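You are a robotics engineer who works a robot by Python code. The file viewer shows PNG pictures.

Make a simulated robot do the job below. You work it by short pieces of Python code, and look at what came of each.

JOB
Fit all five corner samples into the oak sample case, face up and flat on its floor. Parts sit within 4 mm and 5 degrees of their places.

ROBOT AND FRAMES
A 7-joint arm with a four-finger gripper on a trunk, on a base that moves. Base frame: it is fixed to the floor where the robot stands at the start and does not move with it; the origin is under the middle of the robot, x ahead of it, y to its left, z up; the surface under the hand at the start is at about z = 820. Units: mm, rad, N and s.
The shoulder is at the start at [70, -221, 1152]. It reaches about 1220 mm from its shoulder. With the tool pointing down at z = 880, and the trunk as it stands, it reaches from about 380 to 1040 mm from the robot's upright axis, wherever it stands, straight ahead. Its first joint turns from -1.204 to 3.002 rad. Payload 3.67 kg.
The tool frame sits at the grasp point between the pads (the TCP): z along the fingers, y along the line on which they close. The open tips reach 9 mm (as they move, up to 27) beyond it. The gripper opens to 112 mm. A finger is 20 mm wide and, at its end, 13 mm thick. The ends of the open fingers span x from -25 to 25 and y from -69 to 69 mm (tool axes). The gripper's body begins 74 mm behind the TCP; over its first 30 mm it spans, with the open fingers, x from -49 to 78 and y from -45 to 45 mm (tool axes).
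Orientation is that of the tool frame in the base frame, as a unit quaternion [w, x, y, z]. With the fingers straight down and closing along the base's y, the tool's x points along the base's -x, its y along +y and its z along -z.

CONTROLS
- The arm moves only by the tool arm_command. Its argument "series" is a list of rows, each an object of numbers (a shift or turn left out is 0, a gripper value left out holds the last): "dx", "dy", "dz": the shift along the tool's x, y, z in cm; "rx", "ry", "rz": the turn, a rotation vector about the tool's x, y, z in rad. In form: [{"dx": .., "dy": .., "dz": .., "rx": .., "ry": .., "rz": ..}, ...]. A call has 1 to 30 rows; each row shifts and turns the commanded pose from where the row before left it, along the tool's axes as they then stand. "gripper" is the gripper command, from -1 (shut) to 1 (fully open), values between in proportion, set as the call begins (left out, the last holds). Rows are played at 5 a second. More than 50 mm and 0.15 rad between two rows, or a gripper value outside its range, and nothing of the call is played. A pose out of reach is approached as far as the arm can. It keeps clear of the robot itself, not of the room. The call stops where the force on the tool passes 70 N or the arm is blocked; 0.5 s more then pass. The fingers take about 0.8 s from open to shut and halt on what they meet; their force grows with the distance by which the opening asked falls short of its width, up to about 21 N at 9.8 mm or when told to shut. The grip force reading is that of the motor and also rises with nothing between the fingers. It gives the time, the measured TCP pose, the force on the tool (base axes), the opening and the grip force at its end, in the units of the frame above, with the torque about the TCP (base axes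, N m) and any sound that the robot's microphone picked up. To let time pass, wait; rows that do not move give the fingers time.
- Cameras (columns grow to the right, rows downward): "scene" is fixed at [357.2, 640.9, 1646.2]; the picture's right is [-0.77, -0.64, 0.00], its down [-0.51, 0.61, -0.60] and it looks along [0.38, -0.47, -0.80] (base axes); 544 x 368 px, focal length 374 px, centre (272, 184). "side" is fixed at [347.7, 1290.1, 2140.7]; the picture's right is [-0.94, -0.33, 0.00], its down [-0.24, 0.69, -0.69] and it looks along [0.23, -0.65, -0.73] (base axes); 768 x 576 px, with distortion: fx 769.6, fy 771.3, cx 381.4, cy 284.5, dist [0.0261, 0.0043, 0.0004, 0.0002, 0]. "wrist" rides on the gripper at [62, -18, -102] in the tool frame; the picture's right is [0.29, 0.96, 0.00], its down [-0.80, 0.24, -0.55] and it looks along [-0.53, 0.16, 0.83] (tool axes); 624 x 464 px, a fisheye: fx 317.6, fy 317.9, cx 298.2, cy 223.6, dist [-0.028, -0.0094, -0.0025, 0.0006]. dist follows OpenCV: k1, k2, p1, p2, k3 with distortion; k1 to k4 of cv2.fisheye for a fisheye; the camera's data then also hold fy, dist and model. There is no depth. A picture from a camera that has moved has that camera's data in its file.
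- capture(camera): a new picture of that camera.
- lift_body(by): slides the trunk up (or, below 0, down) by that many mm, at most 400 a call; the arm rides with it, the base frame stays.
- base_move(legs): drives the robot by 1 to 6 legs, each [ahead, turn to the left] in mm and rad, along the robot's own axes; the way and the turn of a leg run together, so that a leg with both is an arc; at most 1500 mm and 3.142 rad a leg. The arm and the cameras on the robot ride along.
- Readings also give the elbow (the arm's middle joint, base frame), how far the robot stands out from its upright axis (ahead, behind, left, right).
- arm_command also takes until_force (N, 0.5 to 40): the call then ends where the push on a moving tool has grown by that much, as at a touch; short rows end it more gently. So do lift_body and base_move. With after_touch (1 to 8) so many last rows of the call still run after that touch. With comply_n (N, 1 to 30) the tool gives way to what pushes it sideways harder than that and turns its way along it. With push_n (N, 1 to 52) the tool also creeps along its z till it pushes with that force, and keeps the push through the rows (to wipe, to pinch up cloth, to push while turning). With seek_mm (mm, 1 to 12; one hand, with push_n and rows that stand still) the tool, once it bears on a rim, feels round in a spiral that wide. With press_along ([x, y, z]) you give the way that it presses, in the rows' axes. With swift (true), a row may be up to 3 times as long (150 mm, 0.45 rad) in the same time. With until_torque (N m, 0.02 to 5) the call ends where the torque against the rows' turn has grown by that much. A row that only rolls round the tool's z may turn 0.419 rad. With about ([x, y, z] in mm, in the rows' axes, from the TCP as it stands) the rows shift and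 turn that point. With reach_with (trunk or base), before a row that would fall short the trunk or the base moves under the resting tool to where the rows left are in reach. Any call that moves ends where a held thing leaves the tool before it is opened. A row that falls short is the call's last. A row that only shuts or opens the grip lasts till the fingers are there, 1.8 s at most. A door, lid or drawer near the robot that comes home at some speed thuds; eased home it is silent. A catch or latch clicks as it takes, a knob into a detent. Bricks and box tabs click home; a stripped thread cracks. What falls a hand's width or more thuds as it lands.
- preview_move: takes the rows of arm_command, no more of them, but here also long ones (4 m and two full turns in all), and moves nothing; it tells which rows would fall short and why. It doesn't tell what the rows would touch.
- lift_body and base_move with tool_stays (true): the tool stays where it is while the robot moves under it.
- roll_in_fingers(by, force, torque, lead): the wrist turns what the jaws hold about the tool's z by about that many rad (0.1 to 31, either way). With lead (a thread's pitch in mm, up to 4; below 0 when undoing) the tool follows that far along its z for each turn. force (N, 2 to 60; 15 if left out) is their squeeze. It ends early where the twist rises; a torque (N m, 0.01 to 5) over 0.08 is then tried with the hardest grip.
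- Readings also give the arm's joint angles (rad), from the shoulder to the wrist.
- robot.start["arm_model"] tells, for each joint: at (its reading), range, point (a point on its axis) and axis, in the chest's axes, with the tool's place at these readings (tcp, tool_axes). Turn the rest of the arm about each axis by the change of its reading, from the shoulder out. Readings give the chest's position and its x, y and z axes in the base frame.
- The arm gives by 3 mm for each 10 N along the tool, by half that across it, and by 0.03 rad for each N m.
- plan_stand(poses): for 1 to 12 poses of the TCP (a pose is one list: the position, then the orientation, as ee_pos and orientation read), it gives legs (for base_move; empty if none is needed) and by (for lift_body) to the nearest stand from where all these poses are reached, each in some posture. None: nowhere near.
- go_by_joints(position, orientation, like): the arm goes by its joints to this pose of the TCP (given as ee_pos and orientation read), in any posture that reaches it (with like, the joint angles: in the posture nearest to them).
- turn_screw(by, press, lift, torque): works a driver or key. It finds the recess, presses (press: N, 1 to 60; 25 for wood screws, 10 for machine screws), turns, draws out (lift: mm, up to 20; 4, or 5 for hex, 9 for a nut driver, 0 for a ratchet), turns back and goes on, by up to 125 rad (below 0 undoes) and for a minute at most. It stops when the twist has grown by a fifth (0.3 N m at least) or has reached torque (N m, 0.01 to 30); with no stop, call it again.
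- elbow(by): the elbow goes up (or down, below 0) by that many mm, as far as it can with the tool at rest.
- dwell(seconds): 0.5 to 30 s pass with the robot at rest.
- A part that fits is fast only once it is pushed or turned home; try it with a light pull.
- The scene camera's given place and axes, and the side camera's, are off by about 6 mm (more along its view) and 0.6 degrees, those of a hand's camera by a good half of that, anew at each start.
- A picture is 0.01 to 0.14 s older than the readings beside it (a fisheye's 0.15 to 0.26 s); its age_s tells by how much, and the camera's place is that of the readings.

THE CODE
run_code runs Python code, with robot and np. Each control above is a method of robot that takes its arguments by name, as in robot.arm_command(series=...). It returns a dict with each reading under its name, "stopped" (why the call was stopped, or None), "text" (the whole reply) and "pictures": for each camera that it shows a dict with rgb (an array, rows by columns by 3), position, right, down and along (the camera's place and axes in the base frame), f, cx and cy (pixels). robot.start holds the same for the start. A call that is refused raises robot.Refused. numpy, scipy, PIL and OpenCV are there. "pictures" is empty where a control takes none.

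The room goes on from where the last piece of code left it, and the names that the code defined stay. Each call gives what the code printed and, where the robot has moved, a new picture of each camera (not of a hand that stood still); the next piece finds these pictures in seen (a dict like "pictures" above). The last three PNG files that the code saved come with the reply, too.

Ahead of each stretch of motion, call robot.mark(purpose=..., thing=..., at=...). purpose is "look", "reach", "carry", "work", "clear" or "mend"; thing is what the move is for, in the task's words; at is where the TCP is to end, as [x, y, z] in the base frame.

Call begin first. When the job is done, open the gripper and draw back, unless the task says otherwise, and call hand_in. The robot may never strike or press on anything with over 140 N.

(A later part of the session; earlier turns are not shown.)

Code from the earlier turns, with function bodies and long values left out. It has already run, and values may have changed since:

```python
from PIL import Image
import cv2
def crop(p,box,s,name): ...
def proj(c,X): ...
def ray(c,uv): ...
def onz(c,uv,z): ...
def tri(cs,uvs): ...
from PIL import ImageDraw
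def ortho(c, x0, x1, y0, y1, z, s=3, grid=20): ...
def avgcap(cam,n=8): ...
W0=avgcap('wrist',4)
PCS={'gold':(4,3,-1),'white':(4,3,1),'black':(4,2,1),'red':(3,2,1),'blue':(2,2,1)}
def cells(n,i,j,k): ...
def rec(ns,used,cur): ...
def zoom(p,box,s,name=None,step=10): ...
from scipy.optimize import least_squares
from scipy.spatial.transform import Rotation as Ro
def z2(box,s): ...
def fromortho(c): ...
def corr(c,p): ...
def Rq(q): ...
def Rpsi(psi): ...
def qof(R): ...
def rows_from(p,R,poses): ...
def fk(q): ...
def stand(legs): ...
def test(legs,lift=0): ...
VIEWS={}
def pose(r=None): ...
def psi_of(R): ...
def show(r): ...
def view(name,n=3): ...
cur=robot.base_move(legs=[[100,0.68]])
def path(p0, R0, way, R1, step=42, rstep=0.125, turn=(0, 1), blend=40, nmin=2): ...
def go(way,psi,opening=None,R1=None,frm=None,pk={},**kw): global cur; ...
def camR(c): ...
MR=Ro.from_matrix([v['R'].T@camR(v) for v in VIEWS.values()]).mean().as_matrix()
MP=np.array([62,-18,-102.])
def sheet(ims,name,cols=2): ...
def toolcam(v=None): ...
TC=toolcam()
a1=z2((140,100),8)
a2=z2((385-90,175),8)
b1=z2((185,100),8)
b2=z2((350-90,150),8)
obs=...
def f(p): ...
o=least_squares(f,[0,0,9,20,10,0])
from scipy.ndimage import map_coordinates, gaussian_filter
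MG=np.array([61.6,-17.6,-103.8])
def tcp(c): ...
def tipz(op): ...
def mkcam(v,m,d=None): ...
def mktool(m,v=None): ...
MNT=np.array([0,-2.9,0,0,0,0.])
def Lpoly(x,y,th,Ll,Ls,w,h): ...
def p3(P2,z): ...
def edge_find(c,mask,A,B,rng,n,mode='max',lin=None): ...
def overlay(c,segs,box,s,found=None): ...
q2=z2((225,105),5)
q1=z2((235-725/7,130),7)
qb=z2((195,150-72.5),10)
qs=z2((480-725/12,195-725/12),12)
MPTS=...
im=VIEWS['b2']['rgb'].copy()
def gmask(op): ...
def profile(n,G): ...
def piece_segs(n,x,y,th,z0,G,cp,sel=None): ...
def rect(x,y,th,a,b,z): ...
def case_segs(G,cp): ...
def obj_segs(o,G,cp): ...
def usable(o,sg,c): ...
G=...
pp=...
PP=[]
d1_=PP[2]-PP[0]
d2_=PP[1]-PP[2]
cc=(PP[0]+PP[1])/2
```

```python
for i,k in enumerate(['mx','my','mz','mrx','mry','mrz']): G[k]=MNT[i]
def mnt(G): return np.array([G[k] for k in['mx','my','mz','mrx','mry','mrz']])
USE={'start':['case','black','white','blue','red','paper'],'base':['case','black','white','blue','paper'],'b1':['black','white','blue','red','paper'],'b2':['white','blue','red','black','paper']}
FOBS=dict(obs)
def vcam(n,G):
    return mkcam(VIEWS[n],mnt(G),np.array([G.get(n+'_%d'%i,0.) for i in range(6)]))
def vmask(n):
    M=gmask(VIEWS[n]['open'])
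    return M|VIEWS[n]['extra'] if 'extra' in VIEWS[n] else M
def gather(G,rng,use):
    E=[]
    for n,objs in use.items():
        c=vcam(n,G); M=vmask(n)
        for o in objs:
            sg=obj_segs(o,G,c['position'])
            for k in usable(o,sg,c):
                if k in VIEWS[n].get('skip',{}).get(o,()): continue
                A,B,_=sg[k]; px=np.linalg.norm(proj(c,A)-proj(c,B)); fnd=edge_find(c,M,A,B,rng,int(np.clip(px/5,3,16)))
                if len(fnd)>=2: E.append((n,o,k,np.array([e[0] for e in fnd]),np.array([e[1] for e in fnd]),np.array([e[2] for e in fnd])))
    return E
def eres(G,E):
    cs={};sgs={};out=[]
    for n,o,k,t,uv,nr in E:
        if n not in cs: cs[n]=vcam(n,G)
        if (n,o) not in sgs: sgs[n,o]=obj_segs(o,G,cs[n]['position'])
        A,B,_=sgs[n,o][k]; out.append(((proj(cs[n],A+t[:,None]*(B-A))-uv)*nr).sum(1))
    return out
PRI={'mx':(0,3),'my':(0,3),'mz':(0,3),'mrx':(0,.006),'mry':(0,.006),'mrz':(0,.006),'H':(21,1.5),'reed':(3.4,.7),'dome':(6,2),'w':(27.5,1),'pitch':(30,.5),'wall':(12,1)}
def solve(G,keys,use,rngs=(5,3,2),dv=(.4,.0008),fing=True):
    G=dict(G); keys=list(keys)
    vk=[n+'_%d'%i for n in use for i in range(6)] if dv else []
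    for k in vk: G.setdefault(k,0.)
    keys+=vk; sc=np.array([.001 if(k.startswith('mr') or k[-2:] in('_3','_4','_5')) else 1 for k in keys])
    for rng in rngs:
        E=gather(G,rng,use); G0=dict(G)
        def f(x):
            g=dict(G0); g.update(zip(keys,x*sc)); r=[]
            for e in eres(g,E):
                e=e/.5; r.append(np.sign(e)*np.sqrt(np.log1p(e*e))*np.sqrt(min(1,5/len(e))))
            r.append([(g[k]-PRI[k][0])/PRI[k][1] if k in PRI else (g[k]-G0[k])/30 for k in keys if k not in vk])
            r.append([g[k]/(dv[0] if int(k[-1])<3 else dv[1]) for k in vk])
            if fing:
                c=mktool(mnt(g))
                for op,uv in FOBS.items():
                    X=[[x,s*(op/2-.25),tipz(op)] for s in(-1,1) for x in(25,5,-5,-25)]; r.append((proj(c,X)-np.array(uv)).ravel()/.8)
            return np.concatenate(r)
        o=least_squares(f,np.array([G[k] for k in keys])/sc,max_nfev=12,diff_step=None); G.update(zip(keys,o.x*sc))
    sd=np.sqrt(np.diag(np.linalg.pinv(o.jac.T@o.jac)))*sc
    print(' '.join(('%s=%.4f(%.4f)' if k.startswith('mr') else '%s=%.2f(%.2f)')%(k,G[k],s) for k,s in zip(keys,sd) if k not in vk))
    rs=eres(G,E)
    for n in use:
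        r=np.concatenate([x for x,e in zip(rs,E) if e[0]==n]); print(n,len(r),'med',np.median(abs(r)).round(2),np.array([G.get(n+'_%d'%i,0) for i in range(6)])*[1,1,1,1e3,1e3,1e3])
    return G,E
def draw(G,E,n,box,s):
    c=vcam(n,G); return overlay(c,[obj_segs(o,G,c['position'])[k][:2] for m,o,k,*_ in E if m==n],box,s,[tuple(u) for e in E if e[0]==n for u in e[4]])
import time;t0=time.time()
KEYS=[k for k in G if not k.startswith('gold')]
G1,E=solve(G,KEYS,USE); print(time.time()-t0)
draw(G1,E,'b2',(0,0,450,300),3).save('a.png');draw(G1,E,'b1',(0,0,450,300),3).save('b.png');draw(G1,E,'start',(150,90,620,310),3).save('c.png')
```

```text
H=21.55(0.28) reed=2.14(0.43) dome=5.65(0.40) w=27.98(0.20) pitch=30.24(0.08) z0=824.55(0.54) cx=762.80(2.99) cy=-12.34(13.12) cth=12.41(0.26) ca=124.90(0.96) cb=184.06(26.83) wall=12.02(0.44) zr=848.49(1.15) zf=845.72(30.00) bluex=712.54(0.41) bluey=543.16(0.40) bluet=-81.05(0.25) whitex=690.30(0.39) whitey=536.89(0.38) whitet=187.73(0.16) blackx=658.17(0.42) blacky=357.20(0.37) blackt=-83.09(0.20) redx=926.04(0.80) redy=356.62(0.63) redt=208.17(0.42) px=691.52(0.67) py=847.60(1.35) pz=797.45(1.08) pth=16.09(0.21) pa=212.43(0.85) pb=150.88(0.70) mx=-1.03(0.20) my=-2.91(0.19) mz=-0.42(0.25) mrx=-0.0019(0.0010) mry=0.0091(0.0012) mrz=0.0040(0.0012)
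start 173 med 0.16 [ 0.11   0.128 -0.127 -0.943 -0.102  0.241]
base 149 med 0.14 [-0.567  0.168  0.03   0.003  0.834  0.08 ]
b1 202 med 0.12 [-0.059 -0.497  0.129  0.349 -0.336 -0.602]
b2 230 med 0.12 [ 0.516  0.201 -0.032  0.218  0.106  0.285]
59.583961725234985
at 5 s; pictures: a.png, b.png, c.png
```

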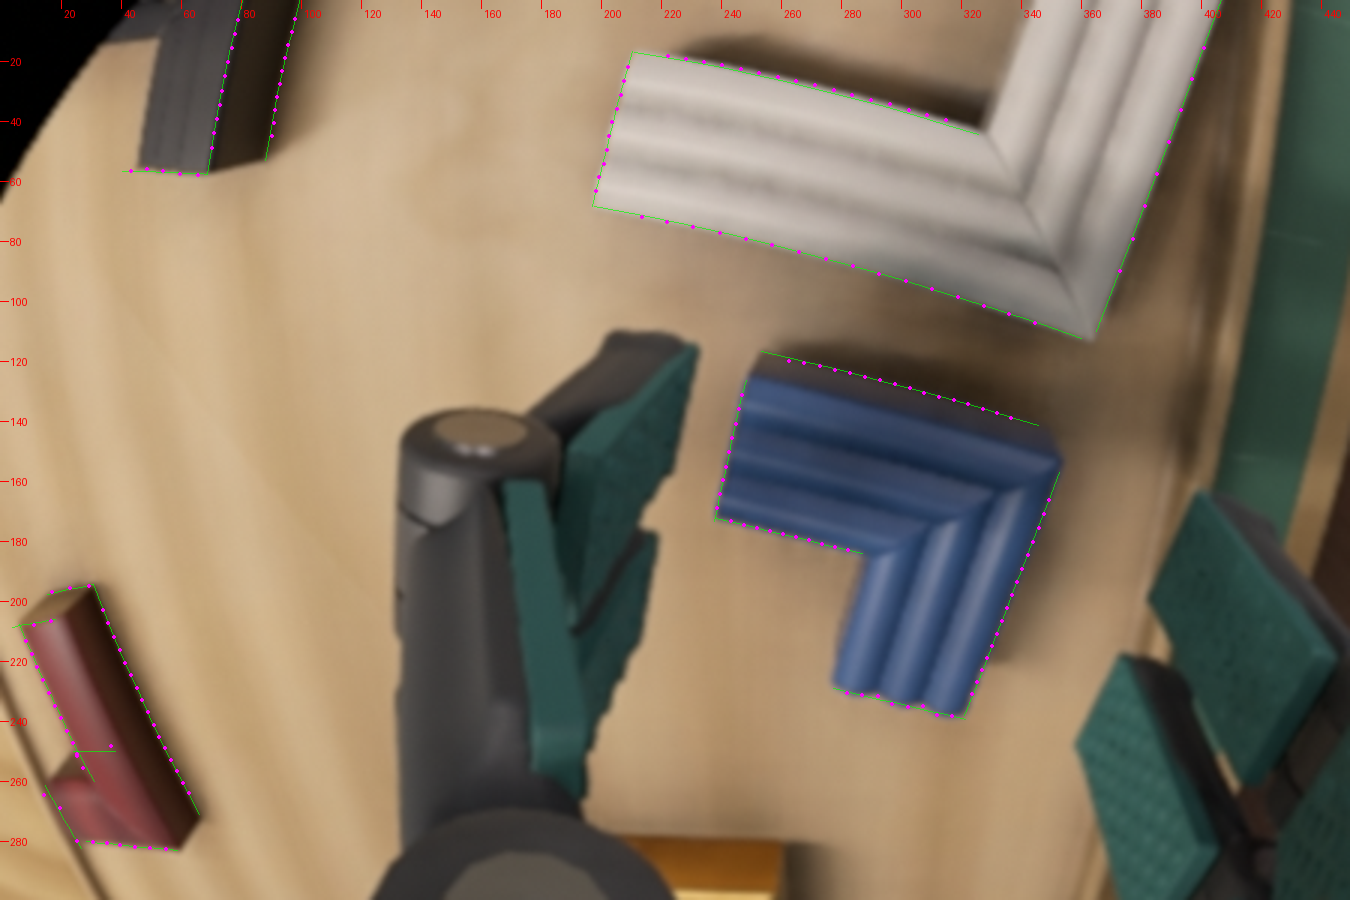

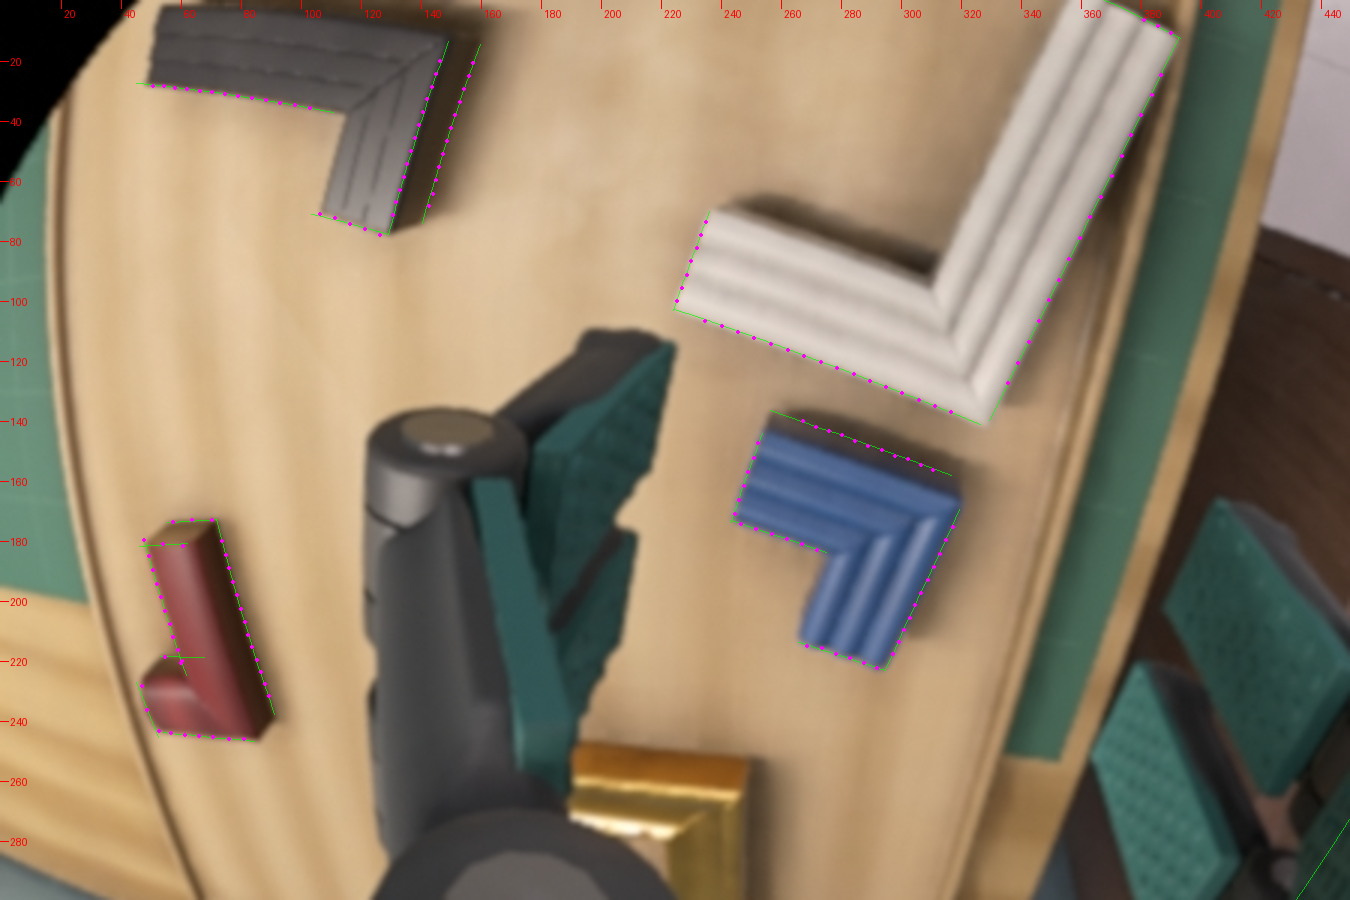

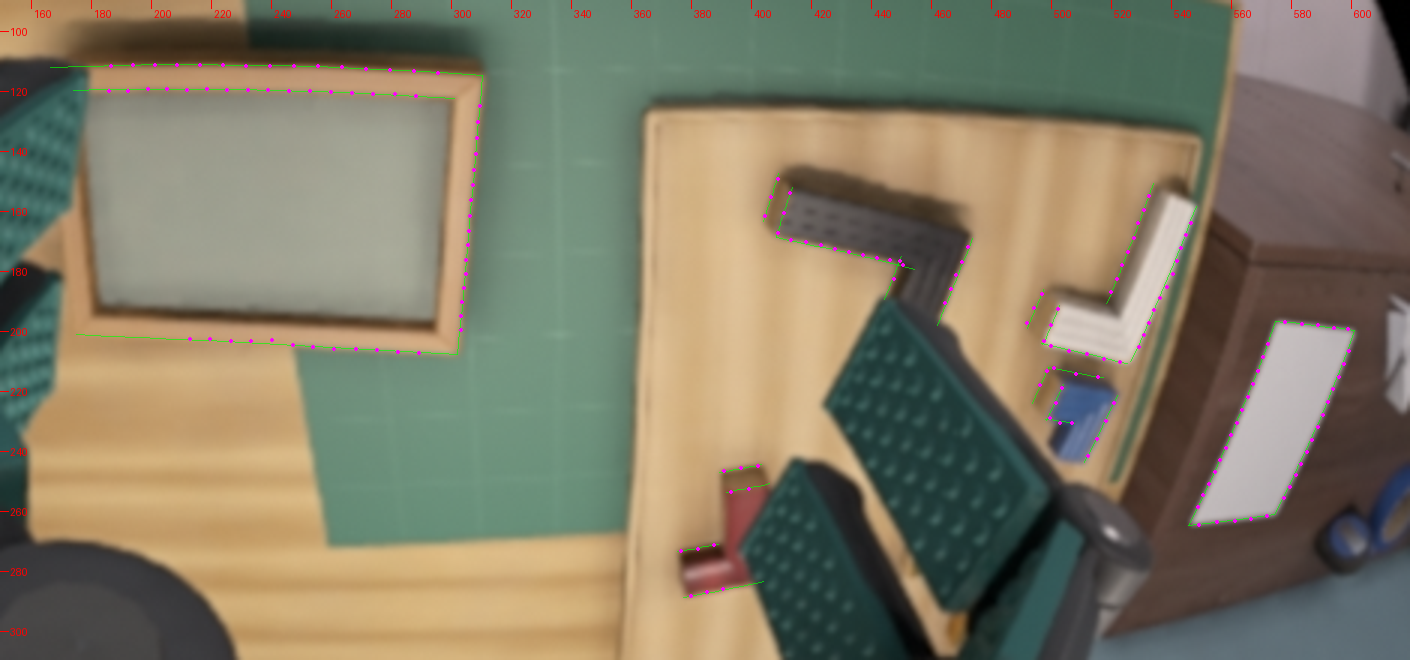

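```python
GAM=2.2
def edge_find(c,mask,A,B,rng,n):
    t=np.linspace(.1,.9,n); X=A+t[:,None]*(B-A); uv=proj(c,X); tg=proj(c,X+(B-A)*.01)-uv; tg/=np.linalg.norm(tg,axis=1,keepdims=True)
    nr=np.c_[-tg[:,1],tg[:,0]]; s=np.arange(-rng-2,rng+2.01,.25); out=[]
    if 'lin' not in c: c['lin']=((c['rgb']/255.)**GAM).astype(np.float32)
    img=c['lin']
    for k in range(n):
        u,v=uv[k]
        if not(5<u<img.shape[1]-5 and 5<v<img.shape[0]-5) or (mask is not None and mask[int(v+.5),int(u+.5)]): continue
        Q=uv[k]+s[:,None,None]*nr[k]+np.array([-1.5,-.5,.5,1.5])[None,:,None]*tg[k]
        pr=cv2.remap(img,Q[...,0].astype(np.float32),Q[...,1].astype(np.float32),cv2.INTER_CUBIC).mean(1)
        pr=gaussian_filter(pr,(2,0),mode='nearest'); g=np.linalg.norm(np.gradient(pr,axis=0),axis=1)*4
        ge=np.linalg.norm(np.gradient(255*np.maximum(pr,1e-4)**(1/GAM),axis=0),axis=1)*4
        pk=[i for i in range(7,len(g)-7) if g[i]>=g[i-1] and g[i]>g[i+1] and ge[i]>3.5]
        if not pk: continue
        i=max(pk,key=lambda i:ge[i]*np.exp(-.5*(s[i]/rng)**2)); lo,hi=i,i
        while lo>max(0,i-7) and g[lo-1]>.7*g[i]: lo-=1
        while hi<min(len(g)-1,i+7) and g[hi+1]>.7*g[i]: hi+=1
        ww=g[lo:hi+1]-.7*g[i]+1e-9; off=(s[lo:hi+1]*ww).sum()/ww.sum()
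        out.append((t[k],uv[k]+off*nr[k],nr[k],ge[i]))
    return out
def profile(n,G):
    H=G['H']; s=np.linspace(0,1,25)
    if n in('blue','white'): return s,H-G['reed']*(2*((s*3)%1)-1)**2
    if n=='red': return s,H-G['dome']*(2*s-1)**2
    if n=='gold': return s,np.interp(s,[0,.1,.25,.6,.8,.9,1],[H-1.5,H,H-2,H-7,H-6,H-5,H-6.5])
    return s,np.interp(s,[0,.8,1],[H,H,H-G['bev']])
CK=['cx','cy','cth','ca','cb','wall','zr','zf']
def okeys(o):
    if o=='case': return CK
    if o=='paper': return ['px','py','pth','pa','pb','pz']
    return [o+'x',o+'y',o+'t','zf' if o.endswith('2') else 'z0','H','w','pitch',{'red':'dome','black':'bev'}.get(o.rstrip('2'),'reed')]
def eres(G,E,cache=None):
    cache={} if cache is None else cache; out=[None]*len(E); grp={}
    for i,e in enumerate(E): grp.setdefault(e[:2],[]).append(i)
    m=tuple(mnt(G))
    for (n,o),idx in grp.items():
        vk=(n,m,tuple(G.get(n+'_%d'%i,0.) for i in range(6))); key=(vk,o,tuple(G[k] for k in okeys(o)))
        if key not in cache:
            if vk not in cache: cache[vk]=vcam(n,G)
            c=cache[vk]; sg=obj_segs(o,G,c['position'])
            X=np.concatenate([sg[E[i][2]][0]+E[i][3][:,None]*(sg[E[i][2]][1]-sg[E[i][2]][0]) for i in idx])
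            r=((proj(c,X)-np.concatenate([E[i][4] for i in idx]))*np.concatenate([E[i][5] for i in idx])).sum(1)
            cache[key]=np.split(r,np.cumsum([len(E[i][3]) for i in idx])[:-1])
        for i,r in zip(idx,cache[key]): out[i]=r
    return out
def solve(G,keys,use,rngs=(5,3,2),dv=(.4,.0008),fing=True,quiet=False):
    G=dict(G); keys=list(keys)
    vk=[n+'_%d'%i for n in use for i in range(6)] if dv else []
    for k in vk: G.setdefault(k,0.)
    keys+=vk; sc=np.array([.001 if(k.startswith('mr') or k[-2:] in('_3','_4','_5')) else 1 for k in keys])
    FX=np.array([[x,s*(op/2-.25),tipz(op)] for op in FOBS for s in(-1,1) for x in(25,5,-5,-25)]);FU=np.concatenate([np.array(u) for u in FOBS.values()])
    for rng in rngs:
        E=gather(G,rng,use); G0=dict(G); cache={}; wt=np.concatenate([np.full(len(e[3]),np.sqrt(min(1,5/len(e[3])))) for e in E])
        x0=np.array([G[k] for k in keys])/sc
        mu=np.array([0 if k in vk else PRI[k][0] if k in PRI else G0[k] for k in keys]); sg=np.array([(dv[0] if int(k[-1])<3 else dv[1]) if k in vk else PRI[k][1] if k in PRI else 30 for k in keys])
        def f(x):
            g=dict(G0); g.update(zip(keys,x*sc)); r=[np.concatenate(eres(g,E,cache))/.5,(x*sc-mu)/sg]
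            if fing: r.append((proj(mktool(mnt(g)),FX)-FU).ravel()/.8)
            return np.concatenate(r)
        r0=f(x0); J=np.stack([(f(x0+1e-3*np.eye(len(x0))[i])-r0)/1e-3 for i in range(len(x0))],1); dx=np.zeros(len(x0)); ne=len(wt)
        for it in range(30):
            r=r0+J@dx; W=np.ones(len(r)); W[:ne]=wt**2/(1+(r[:ne]/max(1,rng*(1-it/10)))**2)
            A=J.T@(J*W[:,None]); dx=-np.linalg.solve(A,J.T@(W*r0))
        G.update(zip(keys,(x0+dx)*sc))
    sd=np.sqrt(np.diag(np.linalg.inv(A)))*sc
    print(' '.join(('%s=%.4f(%.4f)' if k.startswith('mr') else '%s=%.2f(%.2f)')%(k,G[k],s) for k,s in zip(keys,sd) if k not in vk))
    rs=eres(G,E)
    if not quiet:
      for n in use:
        r=np.concatenate([x for x,e in zip(rs,E) if e[0]==n]+[[0]]); print(n,len(r),'med',np.median(abs(r)).round(2),np.array([G.get(n+'_%d'%i,0) for i in range(6)])*[1,1,1,1e3,1e3,1e3])
    return G,E
G1['bev']=3.;PRI['bev']=(3,3);G1.update(zr=852.,zf=839.5,cx=763.5,cy=-10.5);PRI['zf']=(840,5)
KEYS=KEYS+['bev']
t0=time.time();G2,E=solve(G1,KEYS,USE,rngs=(4,3,2,2)); print(time.time()-t0)
draw(G2,E,'start',(150,90,330,220),6).save('c.png')
```

```text
H=22.60(0.26) reed=3.16(0.44) dome=5.42(0.39) w=28.27(0.17) pitch=30.06(0.07) z0=823.96(0.54) cx=762.29(2.99) cy=-12.22(13.12) cth=12.40(0.25) ca=124.97(0.91) cb=183.80(26.83) wall=11.39(0.44) zr=849.42(1.14) zf=840.00(5.00) bluex=712.44(0.41) bluey=543.07(0.40) bluet=-80.66(0.25) whitex=690.13(0.38) whitey=536.90(0.38) whitet=187.84(0.15) blackx=658.18(0.41) blacky=356.86(0.37) blackt=-82.50(0.19) redx=925.36(0.78) redy=356.97(0.62) redt=208.16(0.42) px=691.14(0.65) py=845.58(1.34) pz=798.47(1.07) pth=16.04(0.20) pa=209.80(0.83) pb=148.03(0.68) mx=-1.11(0.20) my=-2.85(0.19) mz=-0.49(0.25) mrx=-0.0016(0.0010) mry=0.0098(0.0012) mrz=0.0044(0.0012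) bev=5.21(0.33)
start 173 med 0.12 [ 0.117  0.09  -0.08  -0.905 -0.371  0.139]
base 150 med 0.21 [-0.563  0.11  -0.079  0.033  0.82  -0.24 ]
b1 210 med 0.13 [-0.018 -0.388  0.127  0.225 -0.121 -0.408]
b2 235 med 0.12 [0.464 0.188 0.032 0.234 0.193 0.462]
4.7205963134765625
at 5 s; pictures: c.png
```

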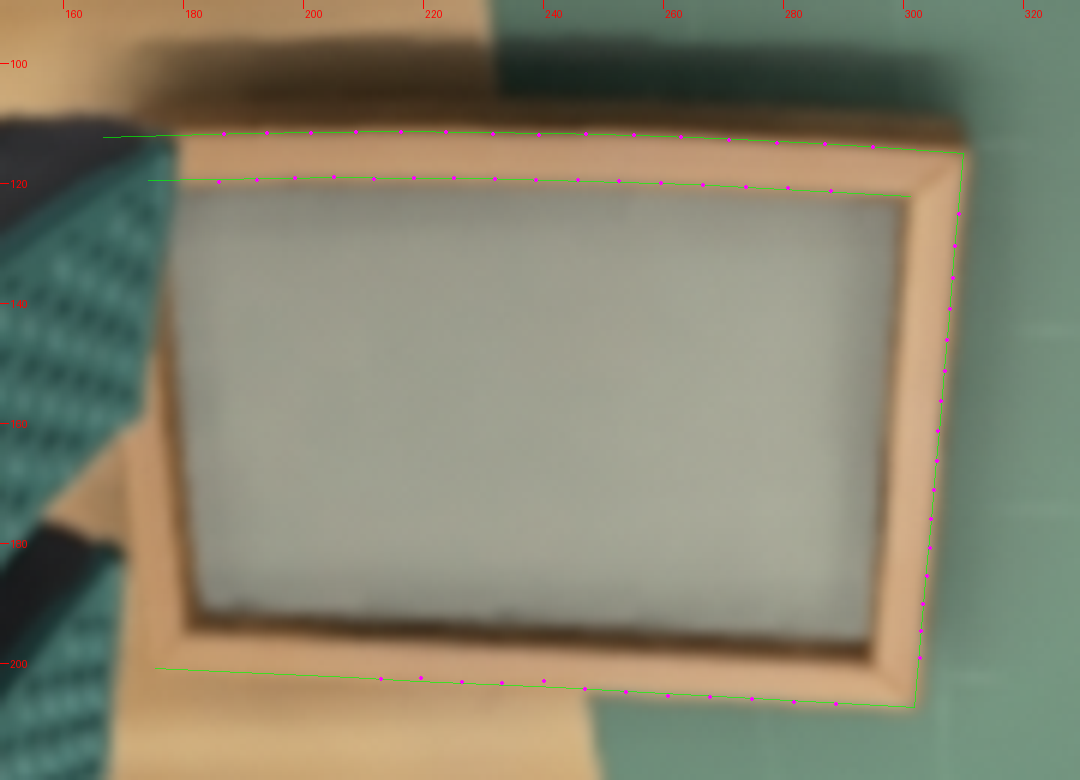

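```python
G=G2; MNT=mnt(G)
def here():
    return tcp(robot.capture(camera='wrist')['pictures']['wrist'])
def mv(way,psi,**kw):
    r=go(way,psi,frm=here(),**kw); p,R=here(); print('  cam-tcp',p.round(2),'psi %.2f'%psi_of(R),R[:,2].round(4)); return r
def grip(op,n=1):
    global cur
    cur=robot.arm_command(series=[dict(dx=0.)]*n,gripper=float(np.clip(op/56-1,-1,1))); show(cur); return cur
def ppt(n,s,t,G=None,x=None):
    G=G or globals()['G']; X,Y,th=x or (G[n+'x'],G[n+'y'],G[n+'t']); h=PCS[n.rstrip('2')][2]
    a=np.array([np.cos(np.radians(th)),np.sin(np.radians(th))]); return np.array([X,Y])+a*s+h*np.array([-a[1],a[0]])*t
g=ppt('blue',29.1,14); print(g)
robot.mark(purpose='reach',thing='blue corner sample',at=[g[0],g[1],861.5])
mv([[g[0],g[1],861.5]],9.1,pk=dict(nmin=3))
w=view('b3'); p,R=tcp(w)
if abs(p[2]-861.5)<2 and np.linalg.norm(p[:2]-g)<3:
    grip(0); w=view('b4')
Image.fromarray(w['rgb']).resize((1248,928),Image.BICUBIC).save('a.png')
```

```text
[730.974 516.63 ]
t 6.5 pos [730.7 517.7 861.5] psi 8.95 z [ 0.002  0.    -1.   ] F [0.1, -0.2, 0.1] T [0.01, -0.03, 0.02] open 74.3 grip 0.0 stop None q [2.238, -0.206, 0.182, 1.553, -0.035, -0.667, 0.815]
  cam-tcp [731.57 518.04 861.81] psi 9.01 [ 0.003 -0.002 -1.   ]
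b3 cam in tool [  60.714  -17.252 -104.119] [-0.531  0.159  0.832] [0.289 0.958 0.002]
t 7.6 pos [730.3 516.5 861.7] psi 8.95 z [-0.     0.002 -1.   ] F [0.4, -0.2, 0.6] T [-0.03, -0.02, 0.02] open 58.8 grip 21.0 stop None q [2.238, -0.201, 0.183, 1.557, -0.033, -0.665, 0.81]
b4 cam in tool [  60.536  -17.898 -102.845] [-0.529  0.161  0.833] [ 0.288  0.958 -0.002]
at 8 s; pictures: scene, wrist, side, a.png
```

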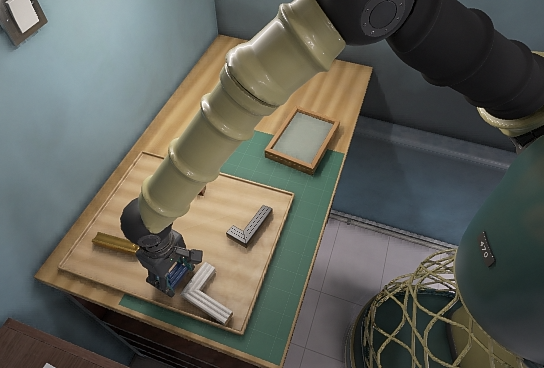

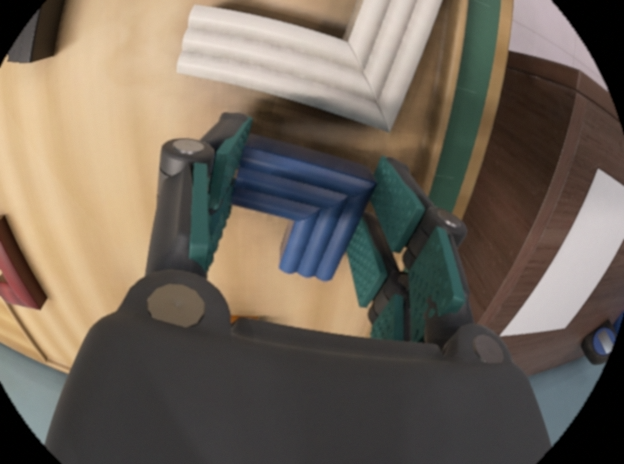

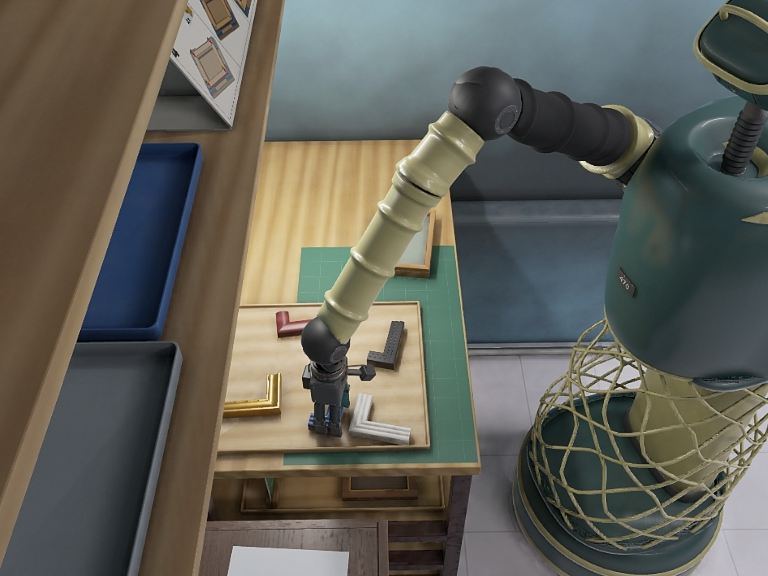

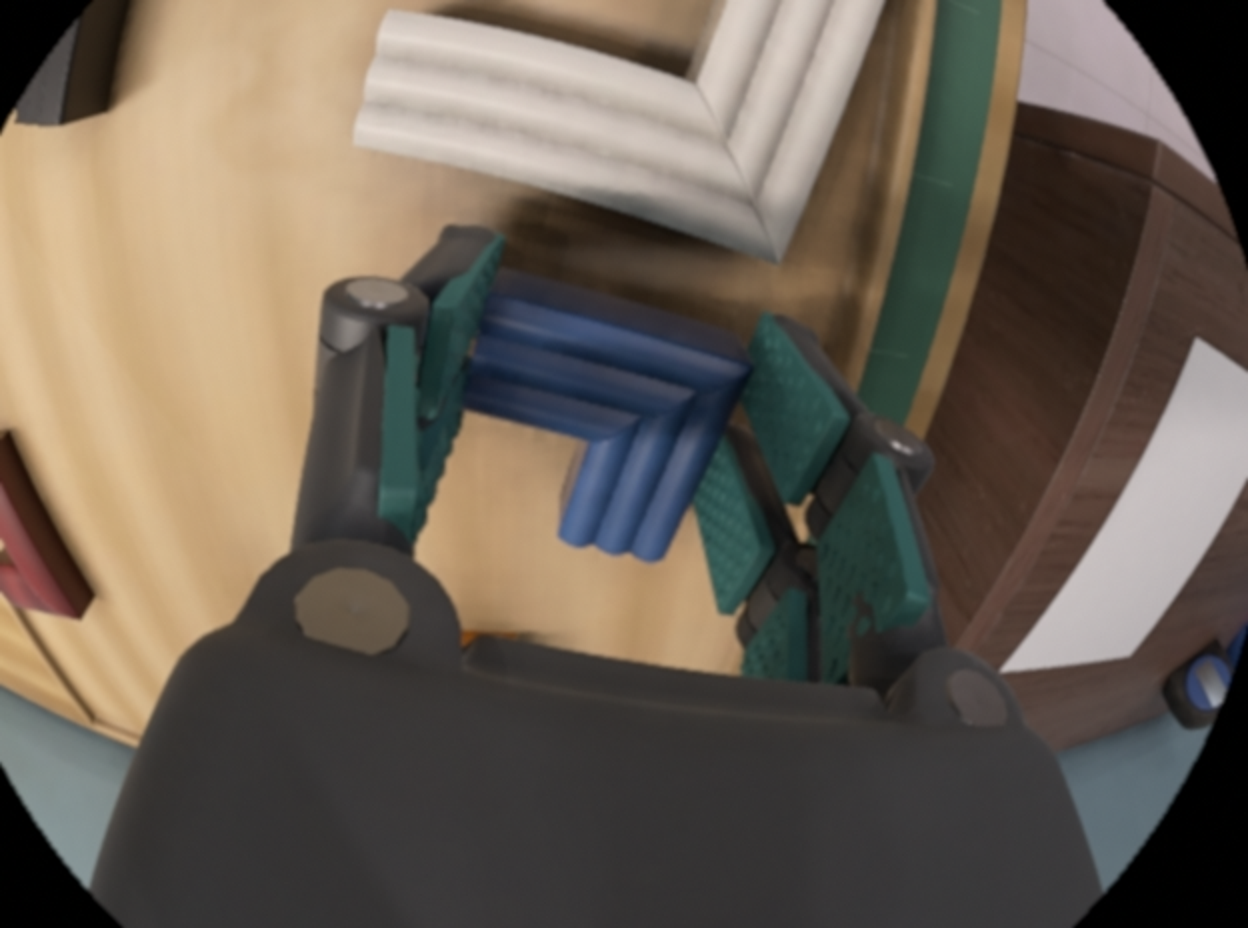

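```python
def cpt(r,c,G=None,p=None):
    G=G or globals()['G']; p=p or G['pitch']; t=np.radians(G['cth']); e1=np.array([np.cos(t),np.sin(t)]);e2=np.array([-e1[1],e1[0]])
    return np.array([G['cx'],G['cy']])+e1*(r-1.5)*p+e2*(2.5-c)*p
g=cpt(0,4.5); print(g)
robot.mark(purpose='carry',thing='blue corner sample',at=[g[0],g[1],878])
p,R=here()
mv([[p[0],p[1],935],[g[0],g[1]+25,935],[g[0],g[1],918]],12.4,pk=dict(turn=(.1,.9),blend=55))
w=view('c1')
Image.fromarray(w['rgb']).resize((1248,928),Image.BICUBIC).save('a.png')
```

```text
[731.158 -80.626]
t 12.1 pos [730.  -78.7 918.1] psi 12.17 z [ 0.004 -0.004 -1.   ] F [0.4, -0.4, 0.4] T [-0.03, 0.01, 0.0] open 58.8 grip 20.7 stop None q [2.794, 0.384, -0.524, 2.368, -0.48, -0.305, 0.29]
  cam-tcp [731.2  -77.87 918.52] psi 12.35 [ 0.006 -0.003 -1.   ]
c1 cam in tool [  60.333  -17.234 -104.14 ] [-0.532  0.161  0.831] [ 0.29   0.957 -0.   ]
at 12 s; pictures: scene, wrist, side, a.png
```

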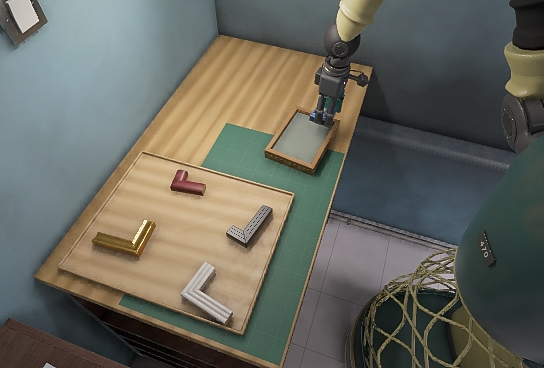

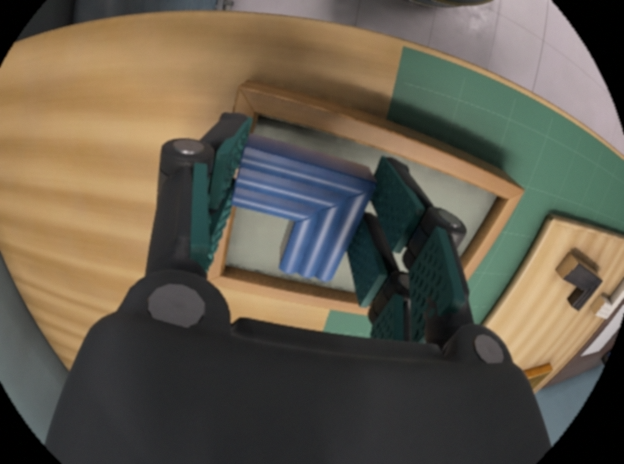

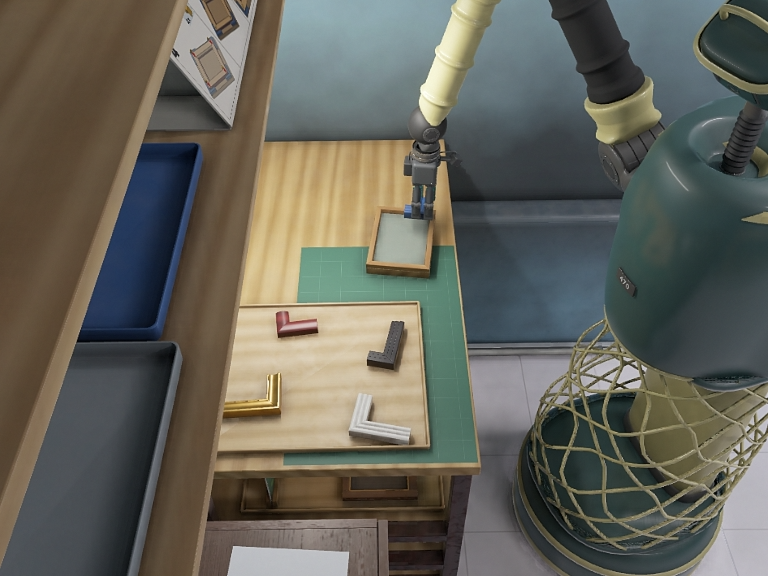

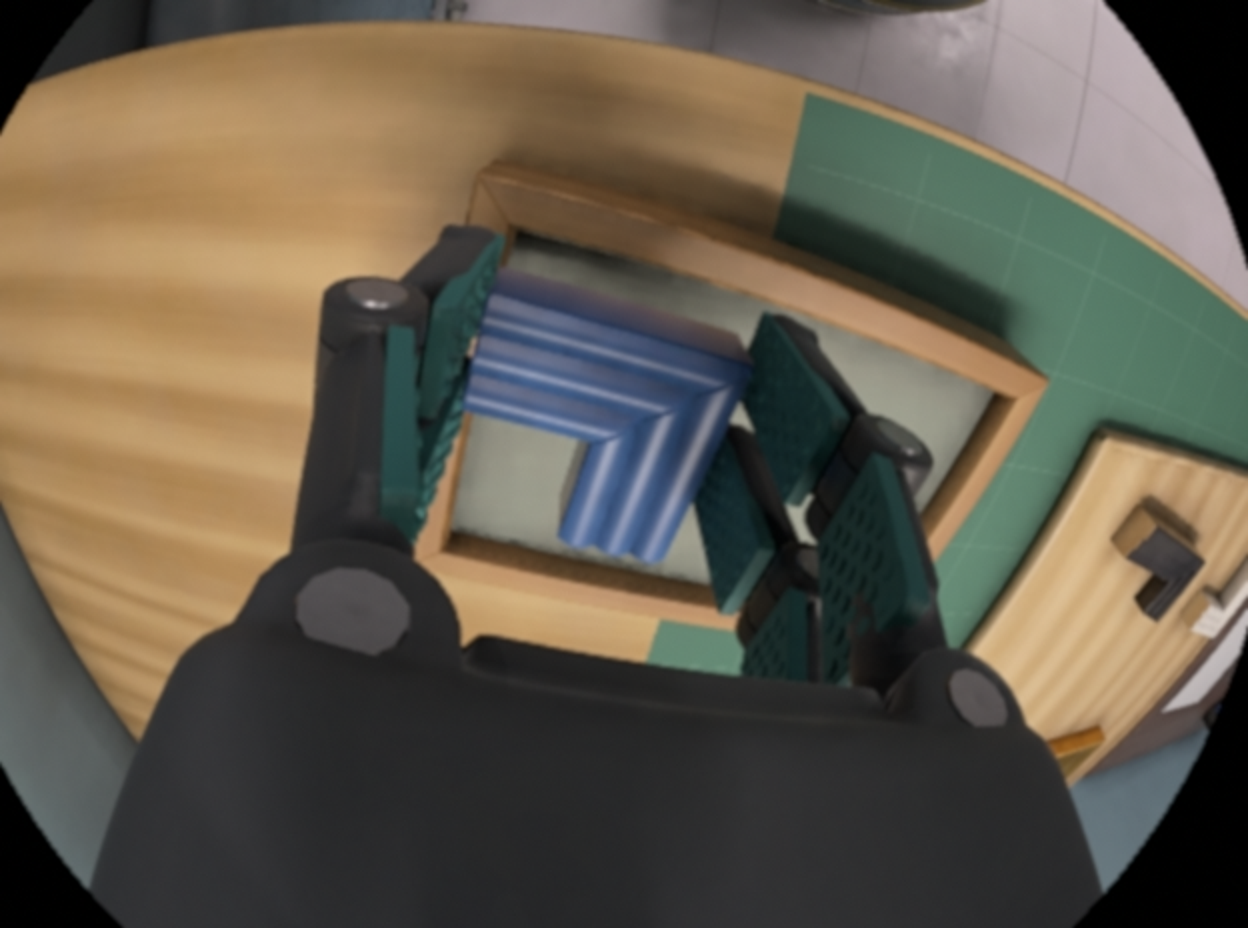

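```python
def piece_mask(c,n,x,z0,G,grow=3):
    L,S,h=PCS[n]; w=G['w']; Pl=Lpoly(*x,(L-1)*G['pitch']+w,(S-1)*G['pitch']+w,w,h); M=np.zeros((464,624),np.uint8)
    ring=np.concatenate([np.linspace(Pl[i],Pl[(i+1)%6],10,endpoint=False) for i in range(6)])
    for z in np.linspace(0,G['H'],8): cv2.fillPoly(M,[proj(c,p3(ring,z0+z)).round().astype(np.int32)],1)
    return cv2.dilate(M,np.ones((2*grow+1,)*2,np.uint8))
USE['b3']=['white','blue','red','black','paper']
Gb,Eb=solve(G,['bluex','bluey','bluet','whitex','whitey','whitet'],{'b4':['blue','white','black','red','paper']},rngs=(5,3,2))
HM=piece_mask(vcam('b4',Gb),'blue',(Gb['bluex'],Gb['bluey'],Gb['bluet']),G['z0'],G)
VIEWS['c1']['extra']=HM; USE['c1']=['case','black']
G['zr']=851.;G['zf']=839.;G['cb']=184.5
G3,E=solve(G,KEYS,USE,rngs=(6,4,3,2))
draw(G3,E,'c1',(180,60,624,340),3).save('a.png');draw(Gb,Eb,'b4',(180,100,420,300),5).save('b.png');draw(G3,E,'b3',(160,0,440,300),4).save('c.png')
```

```text
bluex=713.58(0.27) bluey=542.92(0.40) bluet=-80.99(0.31) whitex=691.06(0.29) whitey=535.80(0.27) whitet=187.70(0.18)
b4 174 med 0.21 [ 0.532 -0.101  0.549  0.138 -0.585  0.08 ]
H=22.37(0.19) reed=3.10(0.34) dome=5.15(0.33) w=28.45(0.12) pitch=30.02(0.06) z0=824.12(0.40) cx=761.58(0.43) cy=-11.38(0.41) cth=12.47(0.13) ca=123.77(0.39) cb=183.57(0.63) wall=11.03(0.16) zr=853.82(0.56) zf=839.32(0.68) bluex=712.73(0.32) bluey=543.77(0.31) bluet=-81.03(0.18) whitex=690.33(0.31) whitey=537.39(0.30) whitet=187.93(0.12) blackx=658.19(0.32) blacky=357.35(0.32) blackt=-82.41(0.16) redx=925.61(0.63) redy=357.87(0.52) redt=208.23(0.39) px=691.13(0.52) py=846.27(1.08) pz=798.47(0.82) pth=16.08(0.17) pa=210.04(0.69) pb=148.20(0.59) mx=-0.95(0.19) my=-2.89(0.16) mz=-0.39(0.24) mrx=-0.0018(0.0008) mry=0.0084(0.0010) mrz=0.0040(0.0008) bev=5.25(0.27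)
start 210 med 0.19 [ 0.432  0.491 -0.223 -0.925 -0.513  0.887]
base 151 med 0.3 [-0.709  0.058  0.046 -0.321  0.912 -0.103]
b1 210 med 0.13 [ 0.031 -0.062  0.131  0.413 -0.059 -0.101]
b2 235 med 0.11 [0.581 0.625 0.065 0.348 0.292 0.741]
b3 193 med 0.14 [-0.146 -0.76   0.158 -0.328 -0.338 -0.645]
c1 109 med 0.22 [-0.19  -0.352 -0.173  0.288  0.057 -0.756]
at 12 s; pictures: a.png, b.png, c.png
```

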